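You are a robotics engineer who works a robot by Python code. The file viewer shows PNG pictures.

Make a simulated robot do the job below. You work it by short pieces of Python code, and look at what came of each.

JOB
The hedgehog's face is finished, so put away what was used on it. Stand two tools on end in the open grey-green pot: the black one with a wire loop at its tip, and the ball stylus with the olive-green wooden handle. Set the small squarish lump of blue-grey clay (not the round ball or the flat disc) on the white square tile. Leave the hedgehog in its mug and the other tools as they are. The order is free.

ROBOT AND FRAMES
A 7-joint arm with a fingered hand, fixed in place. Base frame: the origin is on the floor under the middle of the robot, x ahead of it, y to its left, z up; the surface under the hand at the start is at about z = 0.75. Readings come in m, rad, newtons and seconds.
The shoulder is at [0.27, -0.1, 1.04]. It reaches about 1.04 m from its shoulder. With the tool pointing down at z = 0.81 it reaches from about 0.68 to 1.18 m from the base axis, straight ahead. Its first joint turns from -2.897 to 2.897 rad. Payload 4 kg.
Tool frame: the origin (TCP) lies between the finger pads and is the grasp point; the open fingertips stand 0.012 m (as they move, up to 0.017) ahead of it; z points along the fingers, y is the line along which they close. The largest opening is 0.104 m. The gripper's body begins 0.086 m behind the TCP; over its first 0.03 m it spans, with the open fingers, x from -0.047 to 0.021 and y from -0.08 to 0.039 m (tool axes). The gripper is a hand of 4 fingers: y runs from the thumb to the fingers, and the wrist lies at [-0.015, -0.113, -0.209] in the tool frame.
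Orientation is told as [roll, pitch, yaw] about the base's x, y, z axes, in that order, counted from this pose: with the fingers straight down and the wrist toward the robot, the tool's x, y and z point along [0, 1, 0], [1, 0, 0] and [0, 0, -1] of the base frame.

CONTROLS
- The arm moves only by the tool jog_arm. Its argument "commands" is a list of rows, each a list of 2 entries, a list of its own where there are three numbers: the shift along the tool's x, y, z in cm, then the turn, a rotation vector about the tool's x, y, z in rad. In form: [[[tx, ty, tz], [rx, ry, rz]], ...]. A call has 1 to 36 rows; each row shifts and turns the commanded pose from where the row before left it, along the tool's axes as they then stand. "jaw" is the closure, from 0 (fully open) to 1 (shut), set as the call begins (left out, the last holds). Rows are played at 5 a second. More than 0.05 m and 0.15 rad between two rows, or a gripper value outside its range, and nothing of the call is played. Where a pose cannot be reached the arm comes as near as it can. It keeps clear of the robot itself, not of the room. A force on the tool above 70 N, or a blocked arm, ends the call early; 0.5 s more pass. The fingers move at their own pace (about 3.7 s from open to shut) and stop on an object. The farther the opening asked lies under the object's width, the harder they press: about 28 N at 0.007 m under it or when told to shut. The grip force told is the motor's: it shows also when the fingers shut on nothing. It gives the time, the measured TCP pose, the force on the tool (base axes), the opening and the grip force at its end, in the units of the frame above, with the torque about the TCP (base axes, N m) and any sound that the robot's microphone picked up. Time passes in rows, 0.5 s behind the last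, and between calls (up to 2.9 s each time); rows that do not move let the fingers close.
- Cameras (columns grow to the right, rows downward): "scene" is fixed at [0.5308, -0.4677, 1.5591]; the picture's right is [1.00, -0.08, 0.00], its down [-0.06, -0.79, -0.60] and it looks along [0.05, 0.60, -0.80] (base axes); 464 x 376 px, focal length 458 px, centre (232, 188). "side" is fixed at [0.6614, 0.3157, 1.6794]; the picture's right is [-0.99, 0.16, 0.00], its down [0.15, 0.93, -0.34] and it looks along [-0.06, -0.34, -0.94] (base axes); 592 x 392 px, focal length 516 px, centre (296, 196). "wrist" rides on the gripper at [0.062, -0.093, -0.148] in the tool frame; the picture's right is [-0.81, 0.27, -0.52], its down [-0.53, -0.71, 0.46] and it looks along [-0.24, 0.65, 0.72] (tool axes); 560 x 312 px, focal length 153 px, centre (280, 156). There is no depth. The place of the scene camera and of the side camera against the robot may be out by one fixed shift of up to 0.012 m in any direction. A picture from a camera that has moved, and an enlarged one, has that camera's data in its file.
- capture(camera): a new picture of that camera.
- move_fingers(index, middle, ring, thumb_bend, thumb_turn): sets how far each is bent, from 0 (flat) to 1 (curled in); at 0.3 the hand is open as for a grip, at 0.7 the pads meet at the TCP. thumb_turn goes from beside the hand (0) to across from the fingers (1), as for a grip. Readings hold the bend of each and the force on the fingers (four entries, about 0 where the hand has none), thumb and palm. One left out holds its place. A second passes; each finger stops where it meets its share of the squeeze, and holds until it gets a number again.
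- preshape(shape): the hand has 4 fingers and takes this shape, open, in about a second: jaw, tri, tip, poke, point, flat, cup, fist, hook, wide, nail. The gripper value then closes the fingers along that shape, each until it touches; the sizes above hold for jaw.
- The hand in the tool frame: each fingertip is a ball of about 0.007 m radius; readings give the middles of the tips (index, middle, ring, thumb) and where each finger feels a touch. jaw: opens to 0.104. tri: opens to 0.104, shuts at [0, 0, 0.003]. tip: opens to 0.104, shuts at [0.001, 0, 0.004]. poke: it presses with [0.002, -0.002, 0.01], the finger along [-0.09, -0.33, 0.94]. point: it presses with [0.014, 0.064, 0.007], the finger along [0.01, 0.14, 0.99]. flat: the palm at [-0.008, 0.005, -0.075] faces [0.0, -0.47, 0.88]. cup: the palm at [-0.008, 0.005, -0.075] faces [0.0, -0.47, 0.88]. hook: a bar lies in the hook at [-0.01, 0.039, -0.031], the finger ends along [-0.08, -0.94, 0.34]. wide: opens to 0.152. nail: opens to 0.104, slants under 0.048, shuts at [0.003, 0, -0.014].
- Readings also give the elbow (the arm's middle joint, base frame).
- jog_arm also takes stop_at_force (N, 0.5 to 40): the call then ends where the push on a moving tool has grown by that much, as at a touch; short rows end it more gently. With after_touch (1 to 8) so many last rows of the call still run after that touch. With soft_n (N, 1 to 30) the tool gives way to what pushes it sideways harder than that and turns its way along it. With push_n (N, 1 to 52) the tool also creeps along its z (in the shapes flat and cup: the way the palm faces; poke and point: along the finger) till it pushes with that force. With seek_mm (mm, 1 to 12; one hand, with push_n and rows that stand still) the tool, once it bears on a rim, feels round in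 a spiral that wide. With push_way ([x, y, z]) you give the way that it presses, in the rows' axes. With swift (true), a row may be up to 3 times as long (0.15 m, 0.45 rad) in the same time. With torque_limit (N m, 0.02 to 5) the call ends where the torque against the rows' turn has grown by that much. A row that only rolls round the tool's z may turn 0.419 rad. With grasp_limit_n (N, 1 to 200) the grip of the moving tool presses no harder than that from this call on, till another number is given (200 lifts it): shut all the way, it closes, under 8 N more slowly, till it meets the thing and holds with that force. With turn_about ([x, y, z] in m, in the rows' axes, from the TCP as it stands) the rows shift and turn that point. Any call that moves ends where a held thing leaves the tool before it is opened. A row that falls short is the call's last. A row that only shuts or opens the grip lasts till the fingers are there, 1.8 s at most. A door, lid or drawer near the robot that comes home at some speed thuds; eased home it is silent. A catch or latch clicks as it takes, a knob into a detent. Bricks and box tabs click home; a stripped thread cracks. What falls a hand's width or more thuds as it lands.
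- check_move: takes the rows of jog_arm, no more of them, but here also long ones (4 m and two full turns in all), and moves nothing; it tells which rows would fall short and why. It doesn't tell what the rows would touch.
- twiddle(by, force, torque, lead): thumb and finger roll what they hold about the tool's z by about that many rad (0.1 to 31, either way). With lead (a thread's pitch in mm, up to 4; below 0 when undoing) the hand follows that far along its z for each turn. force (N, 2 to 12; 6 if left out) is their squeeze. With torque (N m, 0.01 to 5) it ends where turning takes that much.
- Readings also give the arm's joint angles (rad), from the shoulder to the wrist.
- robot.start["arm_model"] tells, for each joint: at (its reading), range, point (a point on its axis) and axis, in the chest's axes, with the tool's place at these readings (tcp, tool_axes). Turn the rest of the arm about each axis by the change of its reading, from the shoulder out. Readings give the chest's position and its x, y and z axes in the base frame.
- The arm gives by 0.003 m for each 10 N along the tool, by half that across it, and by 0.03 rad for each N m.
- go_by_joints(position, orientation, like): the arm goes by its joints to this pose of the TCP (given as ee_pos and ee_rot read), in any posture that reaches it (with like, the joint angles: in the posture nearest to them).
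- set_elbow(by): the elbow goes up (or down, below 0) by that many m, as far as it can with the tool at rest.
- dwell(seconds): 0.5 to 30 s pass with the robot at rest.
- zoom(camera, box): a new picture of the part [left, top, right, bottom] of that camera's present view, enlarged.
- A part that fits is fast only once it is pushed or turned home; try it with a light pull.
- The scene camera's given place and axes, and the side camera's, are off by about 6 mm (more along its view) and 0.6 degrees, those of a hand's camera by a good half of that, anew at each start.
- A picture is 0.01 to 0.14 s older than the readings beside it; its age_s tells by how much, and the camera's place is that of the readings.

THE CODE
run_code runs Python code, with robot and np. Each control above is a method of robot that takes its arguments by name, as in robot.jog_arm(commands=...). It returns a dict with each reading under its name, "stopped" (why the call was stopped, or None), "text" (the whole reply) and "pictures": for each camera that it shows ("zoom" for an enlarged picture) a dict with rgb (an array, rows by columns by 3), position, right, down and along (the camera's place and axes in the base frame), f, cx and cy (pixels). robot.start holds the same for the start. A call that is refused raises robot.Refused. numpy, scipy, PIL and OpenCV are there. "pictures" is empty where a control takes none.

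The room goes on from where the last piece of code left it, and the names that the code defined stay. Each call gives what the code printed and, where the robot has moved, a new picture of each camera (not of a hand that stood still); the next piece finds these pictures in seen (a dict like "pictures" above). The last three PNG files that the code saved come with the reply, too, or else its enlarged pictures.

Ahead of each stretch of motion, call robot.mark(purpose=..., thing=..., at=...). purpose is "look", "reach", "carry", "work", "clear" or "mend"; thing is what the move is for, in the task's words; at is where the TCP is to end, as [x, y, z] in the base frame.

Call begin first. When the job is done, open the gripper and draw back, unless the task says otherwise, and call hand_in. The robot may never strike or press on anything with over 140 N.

Request:
begin()

```text
The code runs in /workdir/runs/start0.
time: 0.0
ee_pos: [0.546, 0.2048, 1.06]
ee_rot: [-0.001, 0.001, -0.001]
ft_force: [-0.3, 0.1, 0.5]
wrist_torque: [0.01, -0.06, -0.03]
gripper_width: 0.1038
grasp_force: 0.0
shape: jaw
bend: [0.3, 0.3, 0.3, 0.3, 0.97]
finger forces: [0.0, 0.0, 0.1, 0.1, 0.1, 0.0]
fingertips: [[0.0057, 0.0582, 0.0033], [-0.0113, 0.0595, 0.0041], [-0.0286, 0.0591, 0.0], [-0.001, -0.0591, 0.0014]]
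joint angles: [-1.059, -0.073, 0.007, 2.293, -0.852, 0.775, 1.649]
elbow: [0.2704, -0.0933, 1.4673]
chest position: [0.2717, -0.0006, 1.0391]
chest axes: [[1.0, 0.0, -0.0014], [0.0, 1.0, 0.0003], [0.0014, -0.0003, 1.0]]
at 0 s; pictures: scene, wrist, side
```

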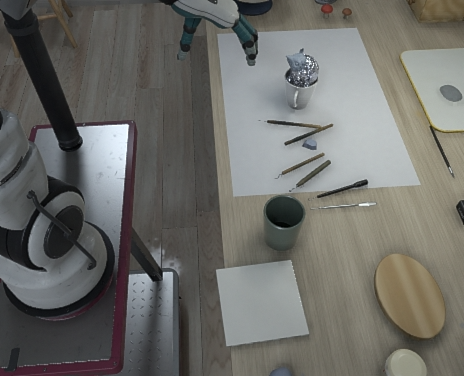

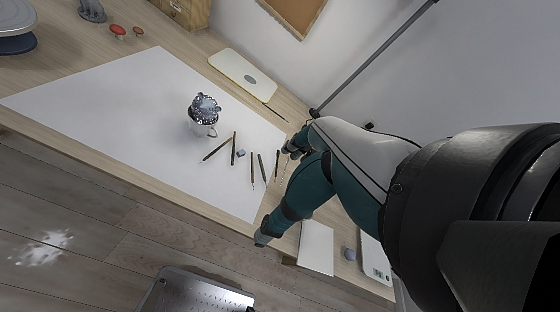

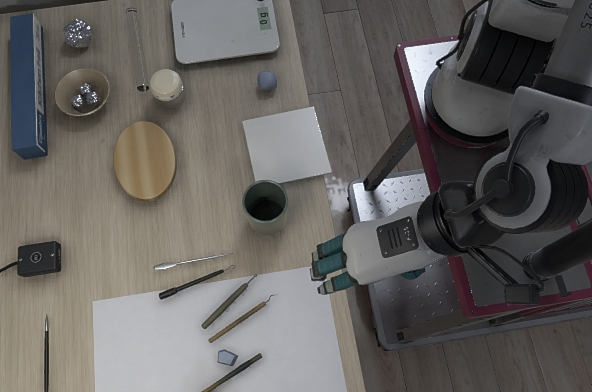

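```python
from PIL import Image
import os
print(robot.start.keys())
for k,v in robot.start['pictures'].items():
    print(k,{a:b for a,b in v.items() if a!='rgb'})
print(robot.start['arm_model'])
z1=robot.zoom(camera='scene',box=[250,105,390,225])
z2=robot.zoom(camera='side',box=[140,235,300,392])
print(z1['text']); print(z2['text'])
for z in (z1,z2):
    p=z['pictures']['zoom']; print({a:b for a,b in p.items() if a!='rgb'},p['rgb'].shape)
```

```text
dict_keys(['stopped', 'text', 'time', 'ee_pos', 'ee_rot', 'ft_force', 'wrist_torque', 'gripper_width', 'grasp_force', 'shape', 'bend', 'finger forces', 'fingertips', 'joint angles', 'elbow', 'chest position', 'chest axes', 'pictures', 'arm_model'])
scene {'position': array([ 0.5308, -0.4677,  1.5591]), 'right': array([ 0.9971, -0.0767,  0.    ]), 'down': array([-0.0611, -0.794 , -0.6049]), 'along': array([ 0.0464,  0.6031, -0.7963]), 'f': 457.9, 'cx': 232.0, 'cy': 188.0, 'age_s': 0.032}
wrist {'position': array([0.4533, 0.2679, 1.2081]), 'right': array([ 0.2758, -0.8101,  0.5173]), 'down': array([-0.7141, -0.533 , -0.4538]), 'along': array([ 0.6433, -0.2442, -0.7256]), 'f': 152.7, 'cx': 280.0, 'cy': 156.0, 'age_s': 0.029}
side {'position': array([0.6614, 0.3157, 1.6794]), 'right': array([-0.9867,  0.1628,  0.    ]), 'down': array([ 0.1529,  0.9267, -0.3433]), 'along': array([-0.0559, -0.3387, -0.9392]), 'f': 516.4, 'cx': 296.0, 'cy': 196.0, 'age_s': 0.048}
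{'at': [-1.05872, -0.07383, 0.00646, 2.29284, -0.8519, 0.77475, 1.64934], 'range': [[-2.86234, 2.86234], [-1.46608, 2.05949], [-2.56563, 2.56563], [0.03491, 2.56563], [-2.86234, 2.86234], [-2.00713, 2.00713], [-3.00197, 3.00197]], 'point': [[-0.0012, -0.0997, -0.1429], [-0.0014, -0.0997, 0.0011], [-0.0062, -0.1078, 0.1279], [0.002, -0.0919, 0.4269], [0.0602, 0.0132, 0.3862], [0.1592, 0.1914, 0.232], [0.2015, 0.1914, 0.1761]], 'axis': [[0.0014, -0.0003, -1.0], [-0.8717, 0.49, -0.0014], [-0.0376, -0.064, 0.9972], [-0.8749, 0.4844, -0.0018], [0.3872, 0.6972, -0.6033], [-0.7951, -0.0787, -0.6013], [0.6032, -0.0002, -0.7976]], 'slides': [False, False, False, False, False, False, False], 'tcp': [0.2731, 0.2064, 0.0229], 'tool_axes': [[0.0, 1.0, -0.0003], [1.0, 0.0, 0.0017], [0.0017, -0.0003, -1.0]]}
3.13 times; it has an f, cx and cy of its own
2.50 times; it has an f, cx and cy of its own
{'position': array([ 0.5308, -0.4677,  1.5591]), 'right': array([ 0.9971, -0.0767,  0.    ]), 'down': array([-0.0611, -0.794 , -0.6049]), 'along': array([ 0.0464,  0.6031, -0.7963]), 'f': 1434.6, 'cx': -43.7, 'cy': 260.1, 'age_s': 0.032} (376, 464, 3)
{'position': array([0.6614, 0.3157, 1.6794]), 'right': array([-0.9867,  0.1628,  0.    ]), 'down': array([ 0.1529,  0.9267, -0.3433]), 'along': array([-0.0559, -0.3387, -0.9392]), 'f': 1289.3, 'cx': 485.8, 'cy': -97.4, 'age_s': 0.048} (392, 592, 3)
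at 0 s; pictures: 002_zoom.png, 003_zoom.png
```

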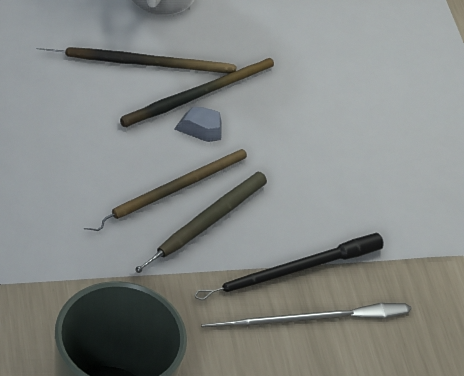

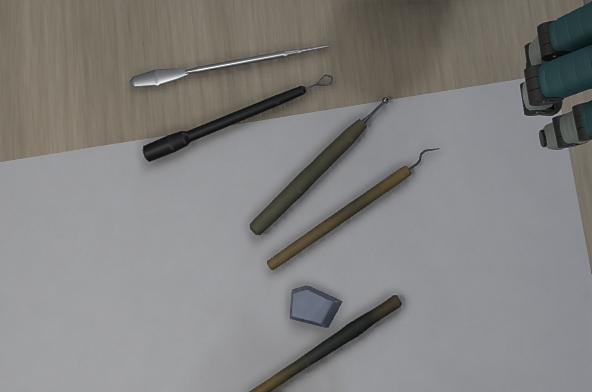

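```python
Z={}
def zm(name,cam,box,save=True,scale=2):
    z=robot.zoom(camera=cam,box=box); p=z['pictures']['zoom']; Z[name]=p
    if save:
        im=Image.fromarray(p['rgb']); im=im.resize((im.width*scale,im.height*scale),Image.LANCZOS); im.save(name+'.png')
    print(name,p['f'],p['cx'],p['cy'],p['rgb'].shape)
    return p
zm('sc_tools','scene',[282,147,382,222])
zm('sd_tools','side',[150,245,282,335])
```

```text
sc_tools 2124.4 -232.0 204.2 (376, 464, 3)
sd_tools 2249.1 644.4 -213.4 (392, 592, 3)
at 0 s; pictures: sc_tools.png, sd_tools.png
```

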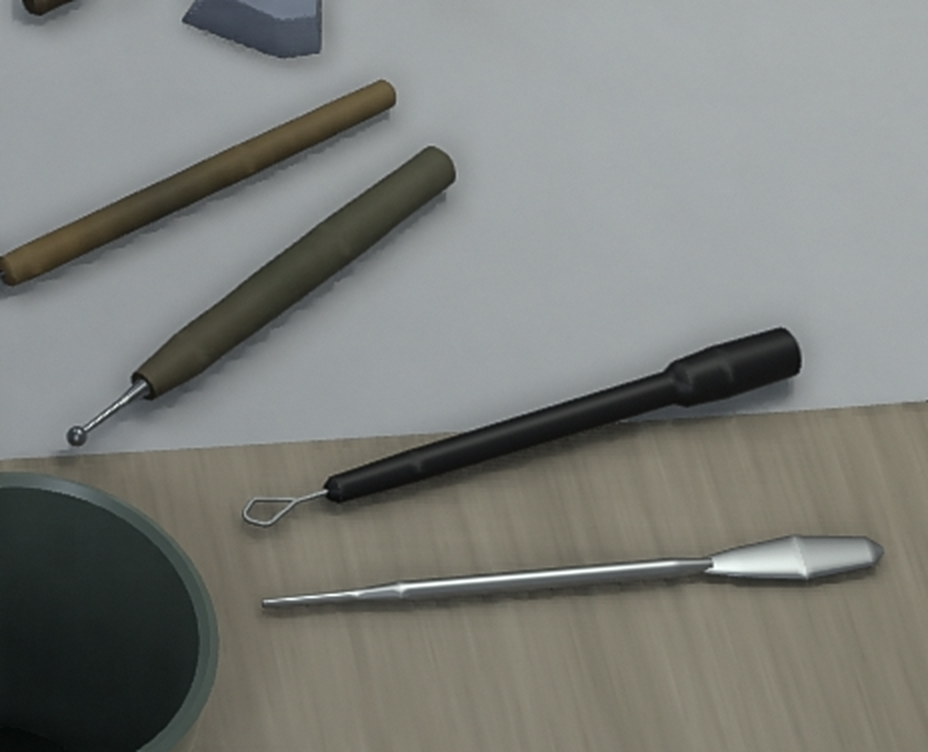

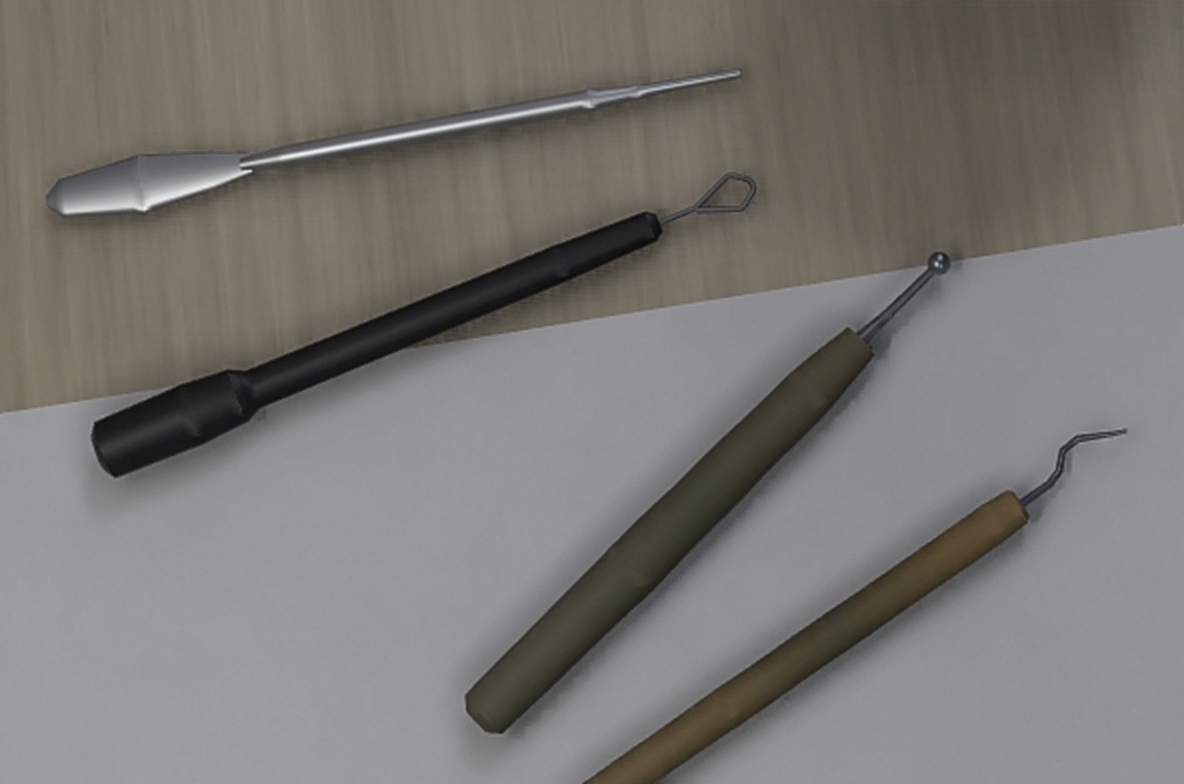

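```python
zm('sc_pot','scene',[245,185,325,260])
zm('sd_pot','side',[215,170,315,240])
```

```text
sc_pot 2295.4 -33.7 15.0 (376, 464, 3)
sd_pot 2891.7 469.6 145.6 (392, 592, 3)
at 0 s; pictures: sc_pot.png, sd_pot.png
```

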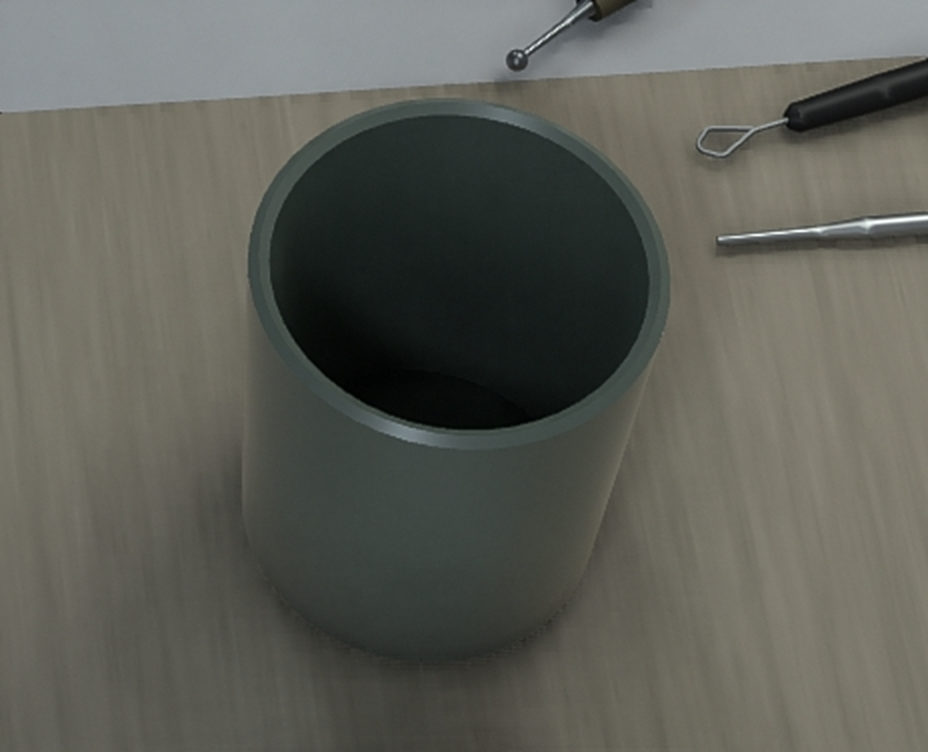

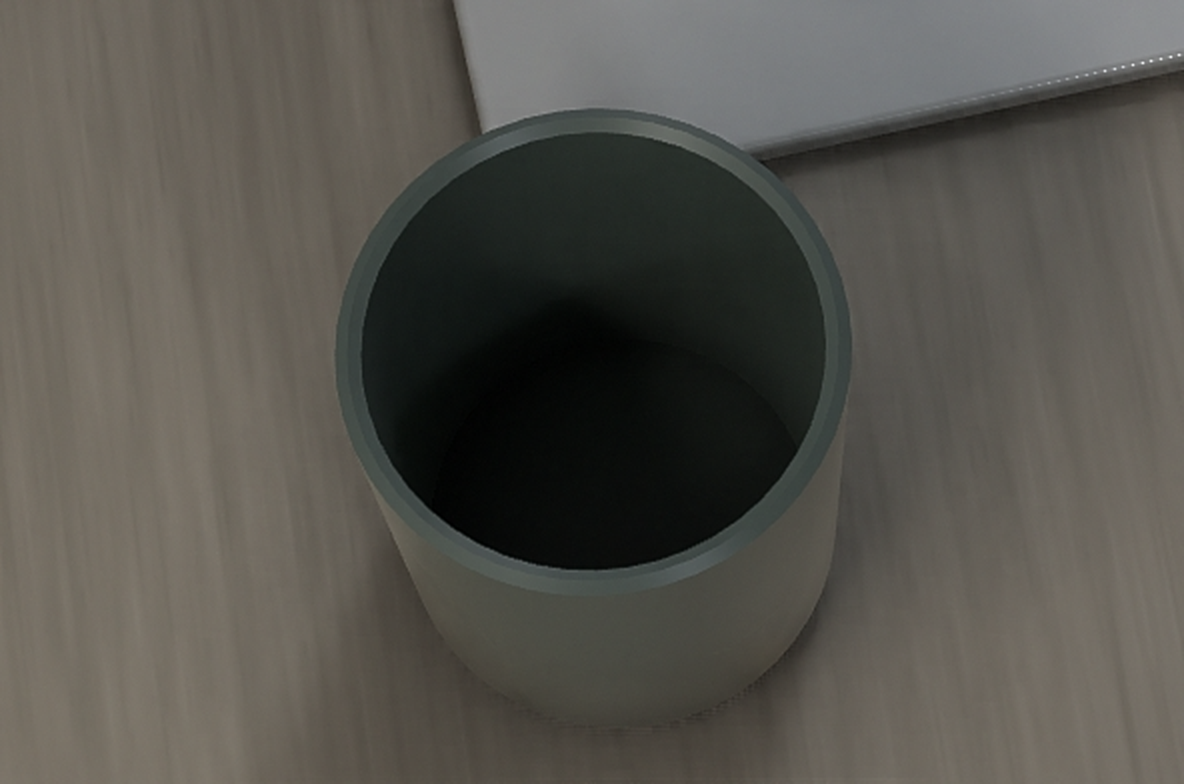

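```python
zm('sc_lump','scene',[272,113,349,175])
zm('sd_lump','side',[178,325,277,391])
zm('wr_tools','wrist',[195,125,305,200])
```

```text
sc_lump 2759.0 -241.0 453.1 (376, 464, 3)
sd_lump 3066.9 702.8 -766.2 (392, 592, 3)
wr_tools 635.4 404.8 129.0 (312, 560, 3)
at 0 s; pictures: sc_lump.png, sd_lump.png, wr_tools.png
```

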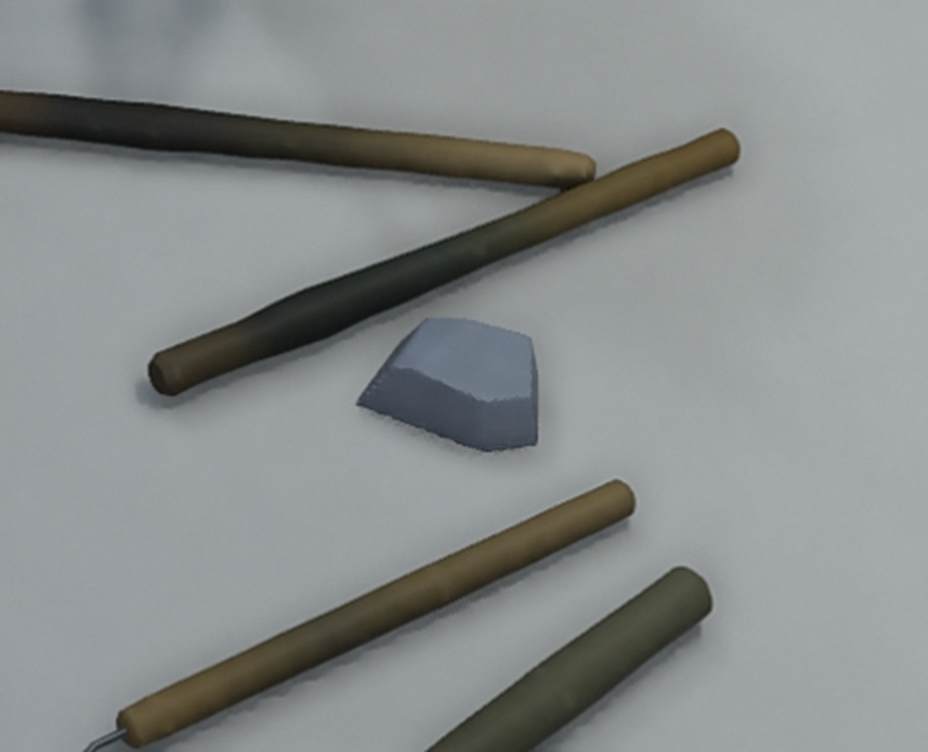

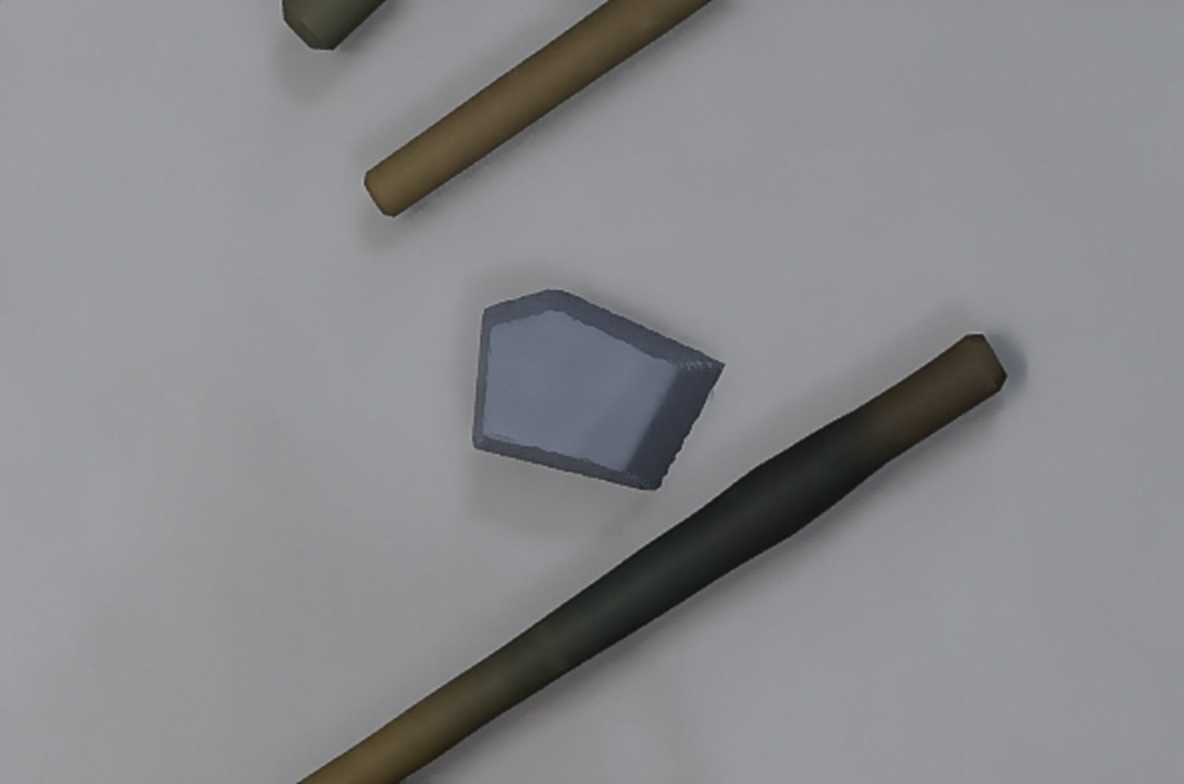

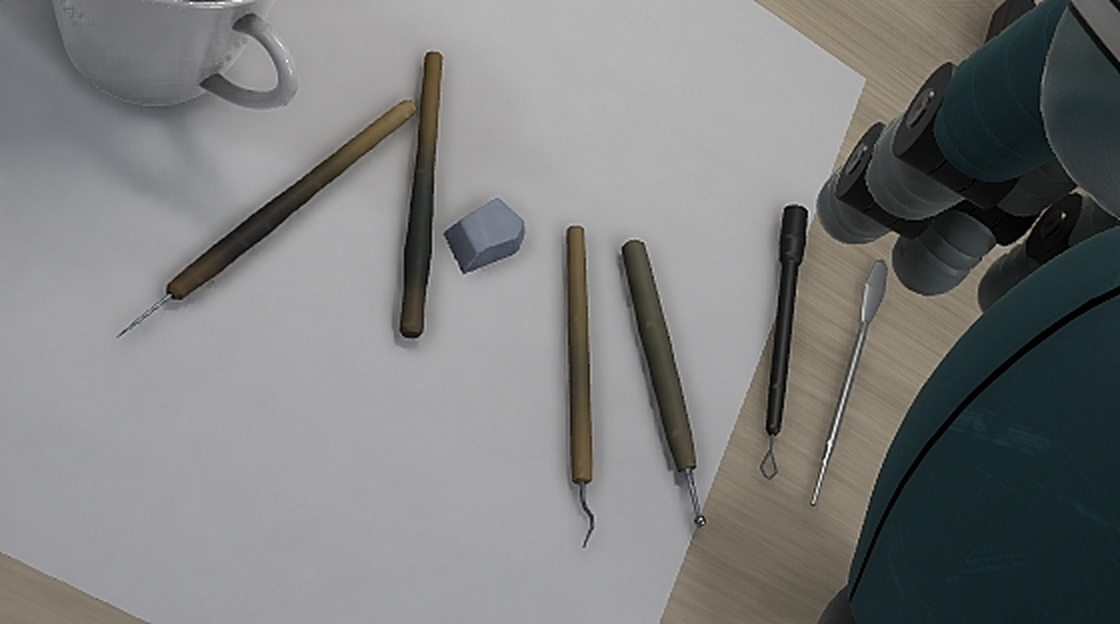

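```python
zm('sc_tile','scene',[200,250,330,355])
zm('sd_tile','side',[215,95,360,191])
zm('sc_mug','scene',[250,40,360,130])
```

```text
sc_tile 1634.2 114.2 -220.7 (376, 464, 3)
sd_tile 2108.2 330.7 412.4 (392, 592, 3)
sc_mug 1912.8 -73.0 618.3 (376, 464, 3)
at 0 s; pictures: sc_tile.png, sd_tile.png, sc_mug.png
```

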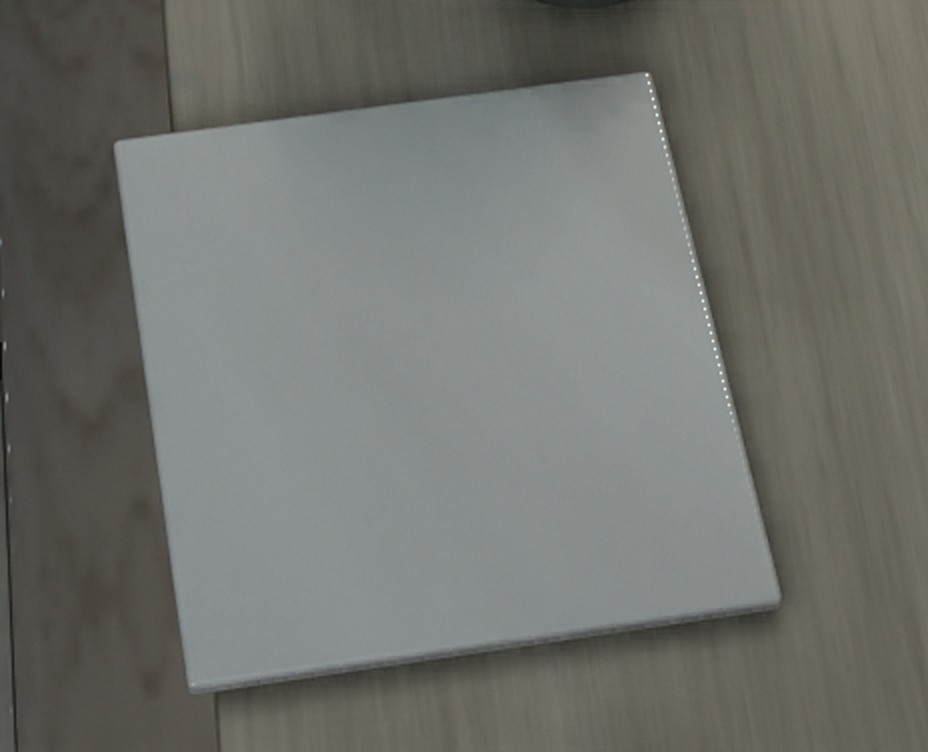

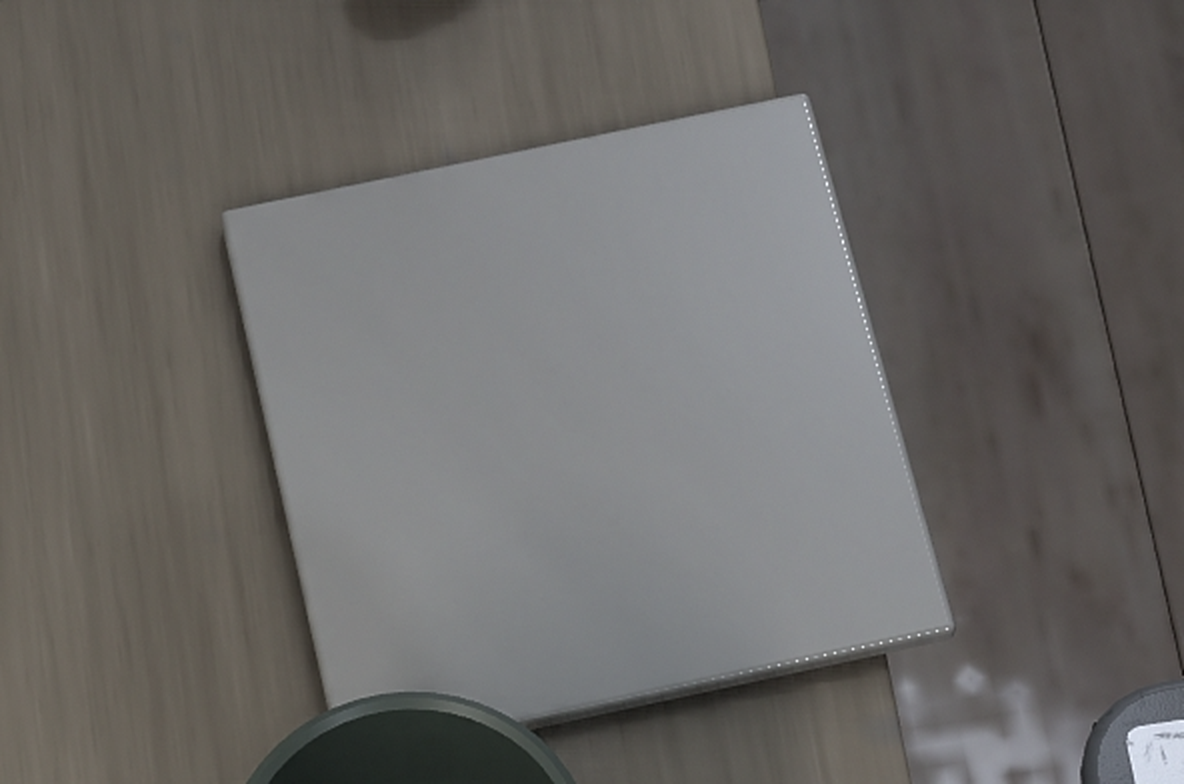

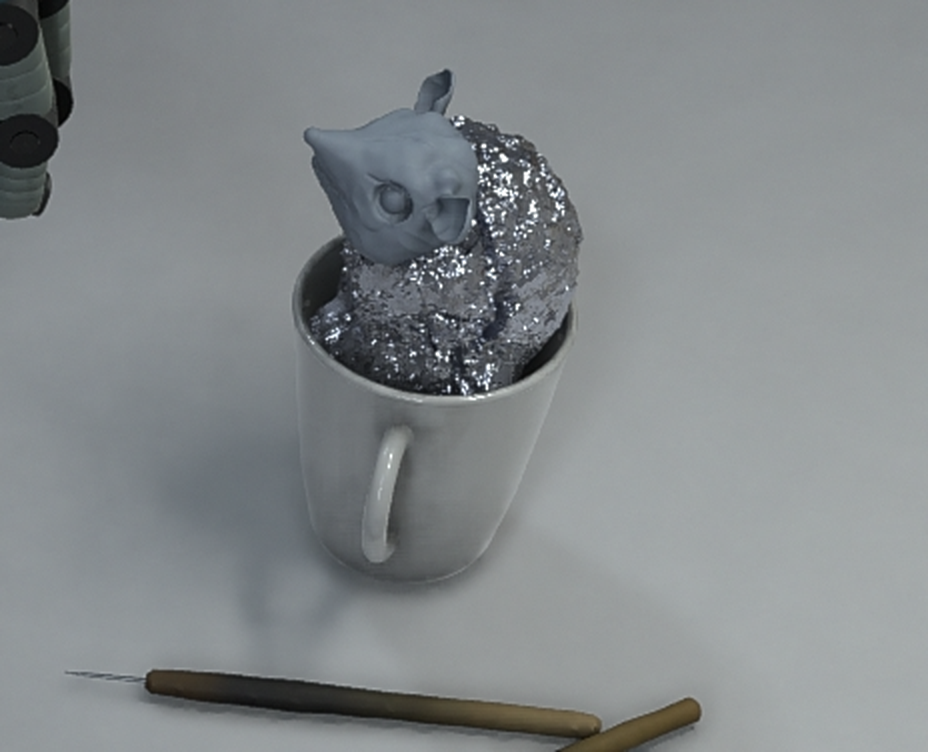

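```python
zm('sc_hand','scene',[165,0,275,89])
zm('sd_hand','side',[295,220,435,312])
zm('wr_hand','wrist',[220,110,420,260])
```

```text
sc_hand 1931.3 282.6 793.0 (376, 464, 3)
sd_hand 2183.5 4.2 -100.0 (392, 592, 3)
wr_hand 317.7 196.8 95.7 (312, 560, 3)
at 0 s; pictures: sc_hand.png, sd_hand.png, wr_hand.png
```

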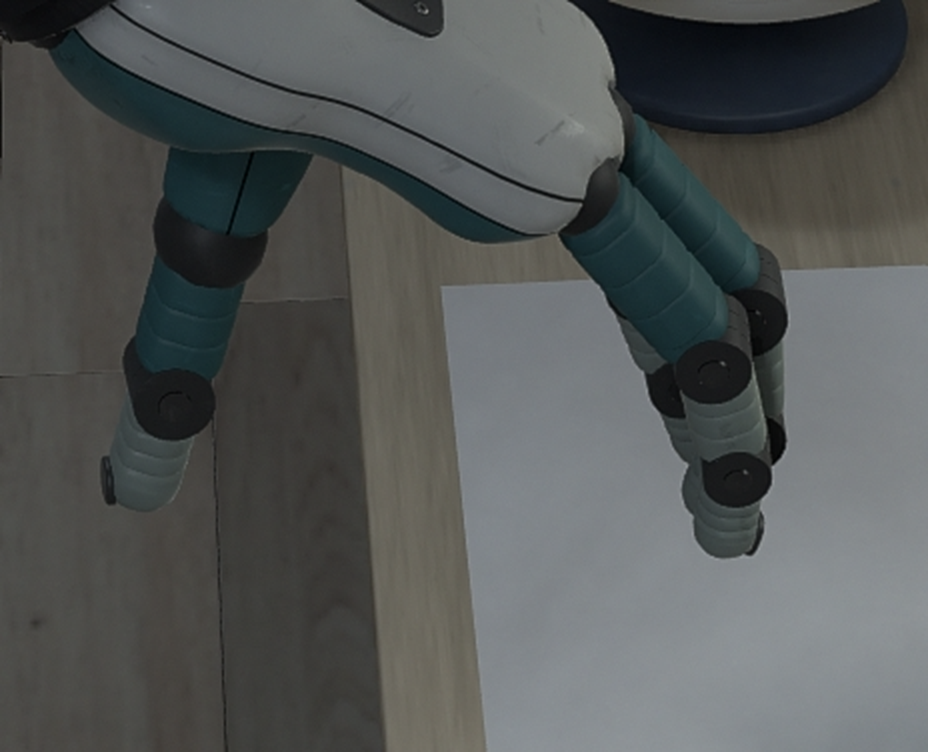

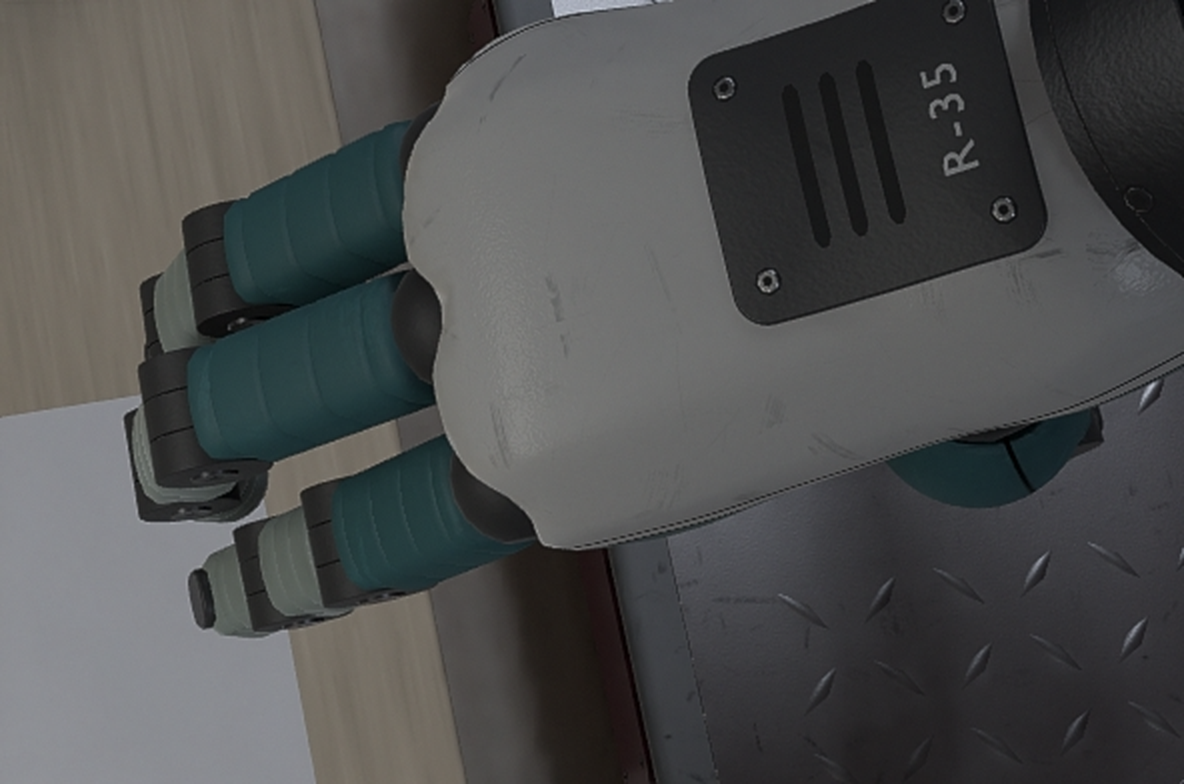

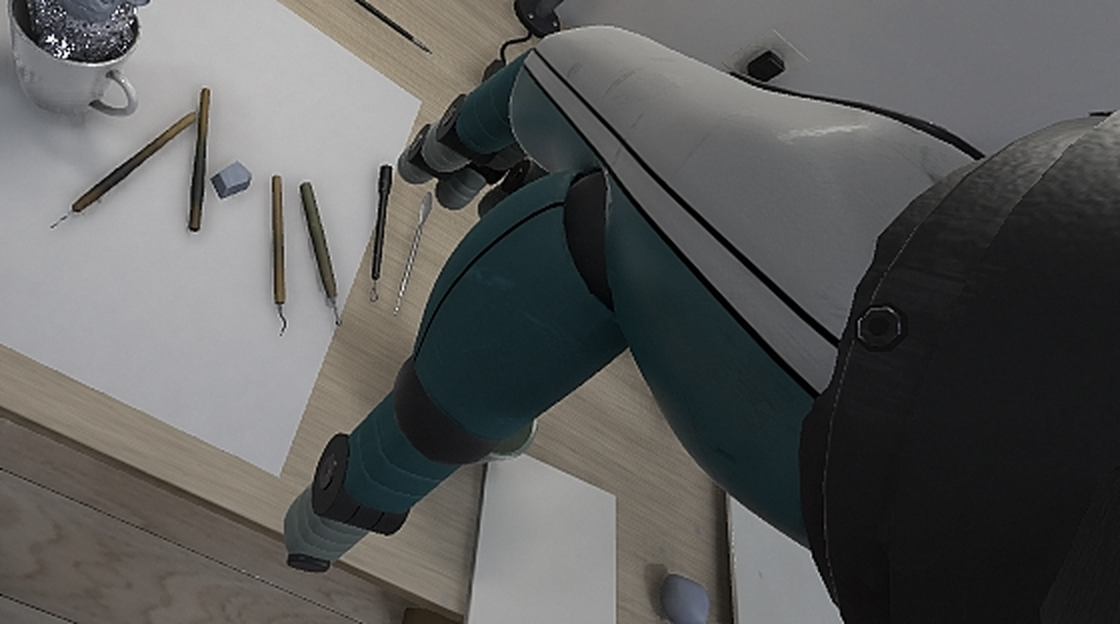

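```python
from scipy.spatial.transform import Rotation as Rot
from scipy.optimize import least_squares
np.set_printoptions(precision=4,suppress=True,linewidth=150)
R0=np.array([[0,1,0],[1,0,0],[0,0,-1.]]).T
def Rof(rpy): return Rot.from_euler('xyz',rpy).as_matrix()@R0
def rpyof(R): return Rot.from_matrix(R@R0.T).as_euler('xyz')
def ray(p,u,v,s=2):
    d=p['along']+p['right']*(u/s-p['cx'])/p['f']+p['down']*(v/s-p['cy'])/p['f']
    return np.array(p['position']),d/np.linalg.norm(d)
def tri(obs):
    A=np.zeros((3,3));b=np.zeros(3);rs=[]
    for n,u,v in obs:
        o,d=ray(Z[n],u,v);M=np.eye(3)-np.outer(d,d);A+=M;b+=M@o;rs.append((o,M))
    X=np.linalg.solve(A,b)
    return X,[round(np.linalg.norm(M@(X-o))*1000,1) for o,M in rs]
def proj(p,X,s=2):
    d=np.array(X)-p['position'];z=d@p['along']
    return np.array([p['cx']+p['f']*(d@p['right'])/z,p['cy']+p['f']*(d@p['down'])/z])*s
OBS={
'ball':[('sc_tools',76,436),('sd_tools',938,263),('wr_tools',700,521)],
'looptip':[('sc_tools',245,514),('sd_tools',753,186),('wr_tools',768,478)],
'loopj':[('sc_tools',296,501),('sd_tools',696,208),('wr_tools',771,449)],
'steeltip':[('sc_tools',263,604),('sd_tools',742,73),('wr_tools',813,505)],
'steelend':[('sc_tools',884,551),('sd_tools',47,201),('wr_tools',881,260)],
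'blackbutt':[('sc_tools',793,350),('sd_tools',101,450)],
'blackfront':[('sc_tools',329,490),('sd_tools',659,223)],
'olivebutt':[('sc_tools',443,163),('sd_tools',482,716)],
'olivefront':[('sc_tools',144,386),('sd_tools',861,340)],
'tileA':[('sc_tile',115,143),('sd_tile',955,630)],
'tileB':[('sc_tile',190,688),('sd_tile',807,94)],
'tileC':[('sc_tile',781,599),('sd_tile',223,212),('wr_hand',616,494)],
'lumpb1':[('sc_lump',357,404),('sd_lump',724,364),('wr_tools',464,273)],
'needle':[('sc_mug',65,673),('wr_tools',117,337)],
'hookbutt':[('sc_lump',626,496),('sd_lump',376,196)],
'darkend':[('sc_lump',161,375),('sd_lump',994,356)],
}
for k,o in OBS.items(): print(k,*tri(o))
st=robot.start
Rt=Rof(st['ee_rot']);P=np.array(st['ee_pos'])
for t in st['fingertips']:
    X=P+Rt@np.array(t)
    print(X,[proj(Z[n],X).round() for n in('sc_hand','sd_hand','wr_hand','wr_tools')])
```

```text
ball [0.7021 0.1204 0.7571] [np.float64(1.9), np.float64(0.9), np.float64(2.7)]
looptip [0.7385 0.0974 0.7537] [np.float64(2.1), np.float64(0.7), np.float64(2.6)]
loopj [0.7512 0.1003 0.7539] [np.float64(1.8), np.float64(0.4), np.float64(1.8)]
steeltip [0.7384 0.0727 0.753 ] [np.float64(2.0), np.float64(0.7), np.float64(2.1)]
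steelend [0.8855 0.0772 0.7517] [np.float64(1.8), np.float64(0.8), np.float64(1.3)]
blackbutt [0.8766 0.1318 0.7603] [np.float64(1.0), np.float64(1.0)]
blackfront [0.7599 0.1028 0.7556] [np.float64(1.0), np.float64(1.0)]
olivebutt [0.8058 0.1968 0.7594] [np.float64(1.0), np.float64(1.0)]
olivefront [0.7212 0.1344 0.7584] [np.float64(0.8), np.float64(0.8)]
tileA [ 0.5306 -0.0551  0.7548] [np.float64(1.0), np.float64(1.0)]
tileB [ 0.5403 -0.2036  0.7544] [np.float64(1.4), np.float64(1.4)]
tileC [ 0.6885 -0.1936  0.7581] [np.float64(1.1), np.float64(2.1), np.float64(1.2)]
lumpb1 [0.7504 0.2532 0.7511] [np.float64(2.7), np.float64(0.7), np.float64(3.2)]
needle [0.6523 0.3406 0.7579] [np.float64(3.8), np.float64(3.8)]
hookbutt [0.798  0.2222 0.7576] [np.float64(0.7), np.float64(0.7)]
darkend [0.7126 0.2589 0.7594] [np.float64(0.7), np.float64(0.7)]
[0.6042 0.2104 1.0566] [array([666., 450.]), array([284., 553.]), array([422., 167.]), array([866., 210.])]
[0.6055 0.1934 1.0559] [array([679., 503.]), array([253., 439.]), array([460., 192.]), array([942., 259.])]
[0.6051 0.1761 1.06  ] [array([686., 539.]), array([235., 316.]), array([504., 213.]), array([1031.,  301.])]
[0.4869 0.2039 1.0587] [array([106., 488.]), array([1075.,  373.]), array([323., 531.]), array([669., 938.])]
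at 0 s; pictures: none, as the robot has not moved
```

```python
zm('wr_a','wrist',[225,128,318,180])
zm('wr_b','wrist',[235,205,345,285])
zm('wr_c','wrist',[85,5,215,78])
```

```text
wr_a 916.5 331.0 168.0 (312, 560, 3)
wr_b 595.7 241.0 -191.1 (312, 560, 3)
wr_c 652.8 835.6 645.4 (312, 560, 3)
at 0 s; pictures: wr_a.png, wr_b.png, wr_c.png
```

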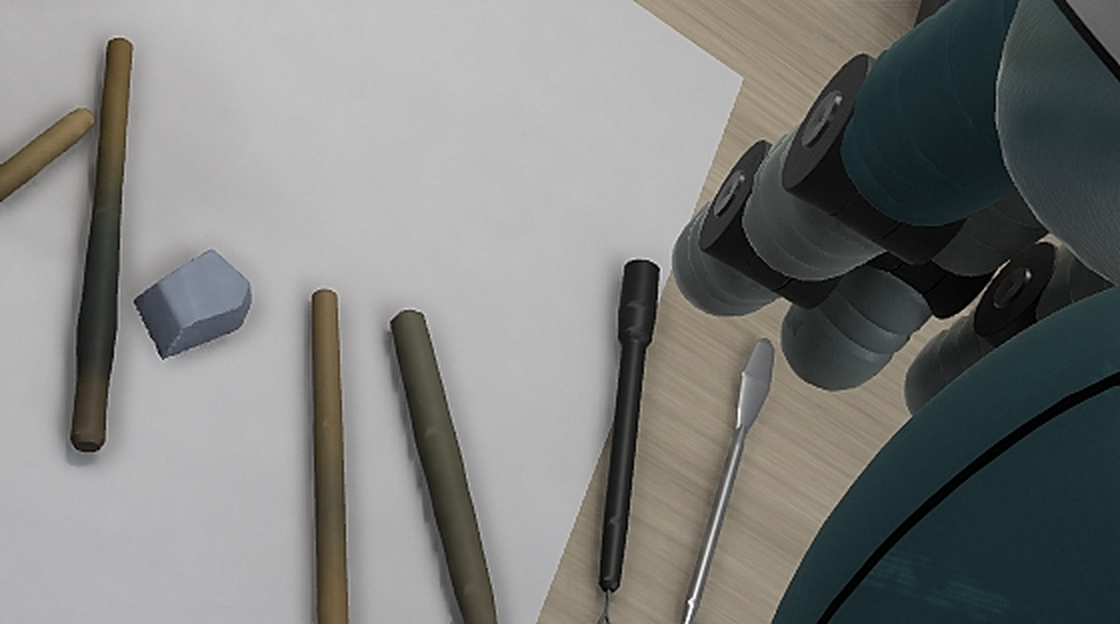

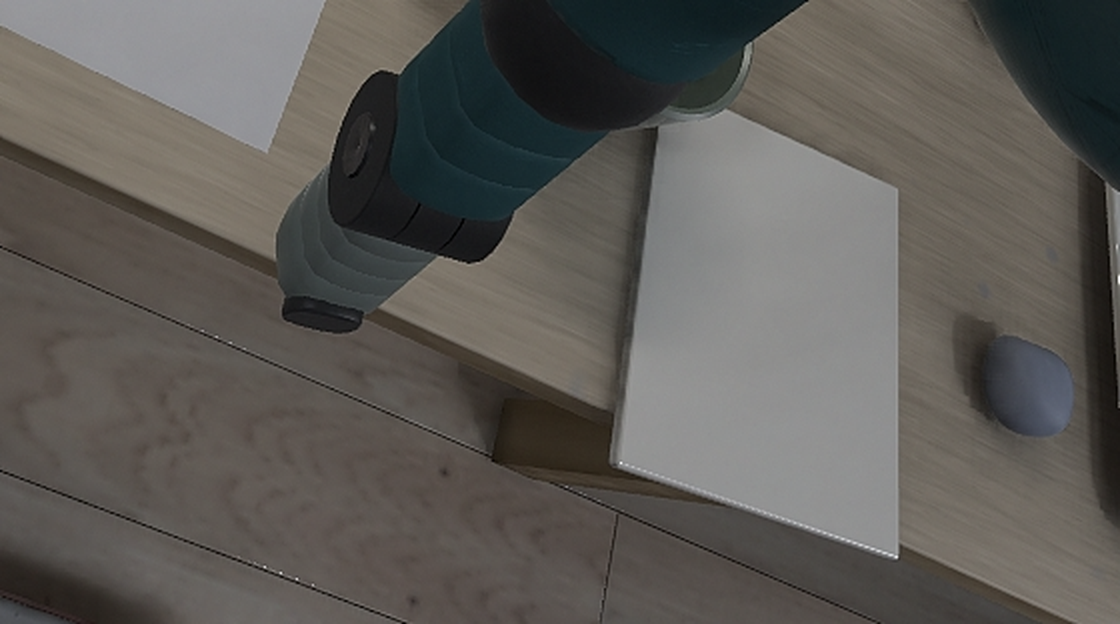

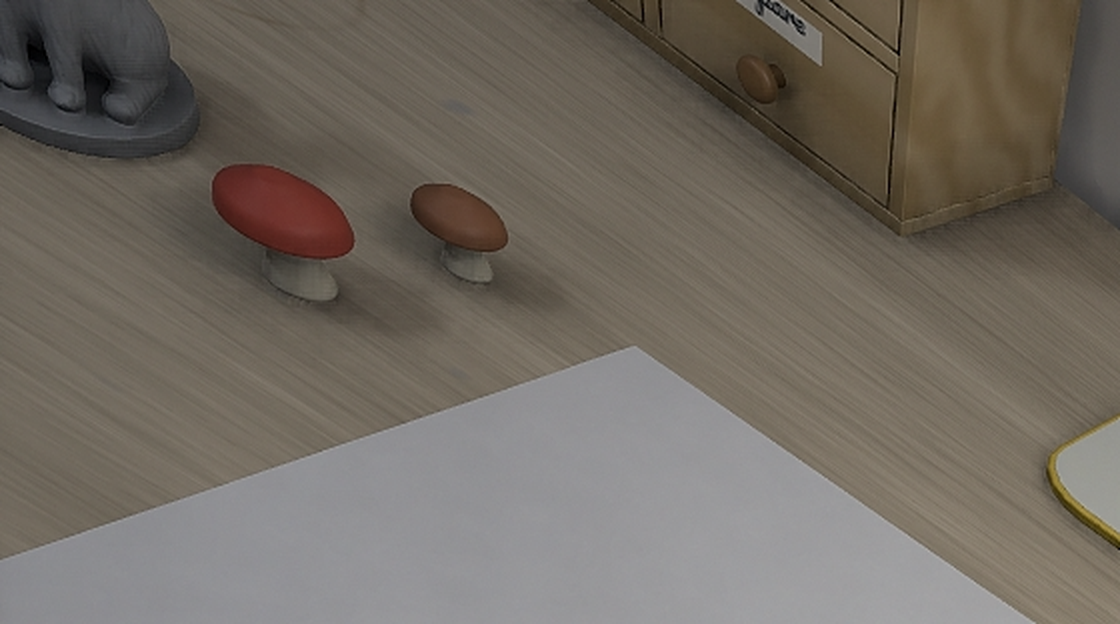

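```python
def mosaic(items,fname,cols=2):
    ims=[]
    for n,cam,box in items:
        p=zm(n,cam,box,save=False); ims.append(Image.fromarray(p['rgb']))
    W=600;H=400
    out=Image.new('RGB',(W*cols,H*((len(ims)+cols-1)//cols)))
    for i,im in enumerate(ims): out.paste(im,((i%cols)*W,(i//cols)*H))
    out.save(fname)
mosaic([('sc_p1','scene',[195,165,272,227]),('sc_p2','scene',[382,153,459,215]),('sc_p3','scene',[305,0,382,62]),('sc_p4','scene',[245,314,322,376])],'m1.png')
mosaic([('sd_p2','side',[25,275,124,341]),('sd_p4','side',[220,50,319,116])],'m2.png')
```

```text
sc_p1 2759.0 223.0 139.8 (376, 464, 3)
sc_p2 2759.0 -903.9 212.1 (376, 464, 3)
sc_p3 2759.0 -439.9 1132.9 (376, 464, 3)
sc_p4 2759.0 -78.3 -756.9 (376, 464, 3)
sd_p2 3066.9 1611.6 -469.2 (392, 592, 3)
sd_p4 3066.9 453.4 867.2 (392, 592, 3)
at 0 s; pictures: m1.png, m2.png
```

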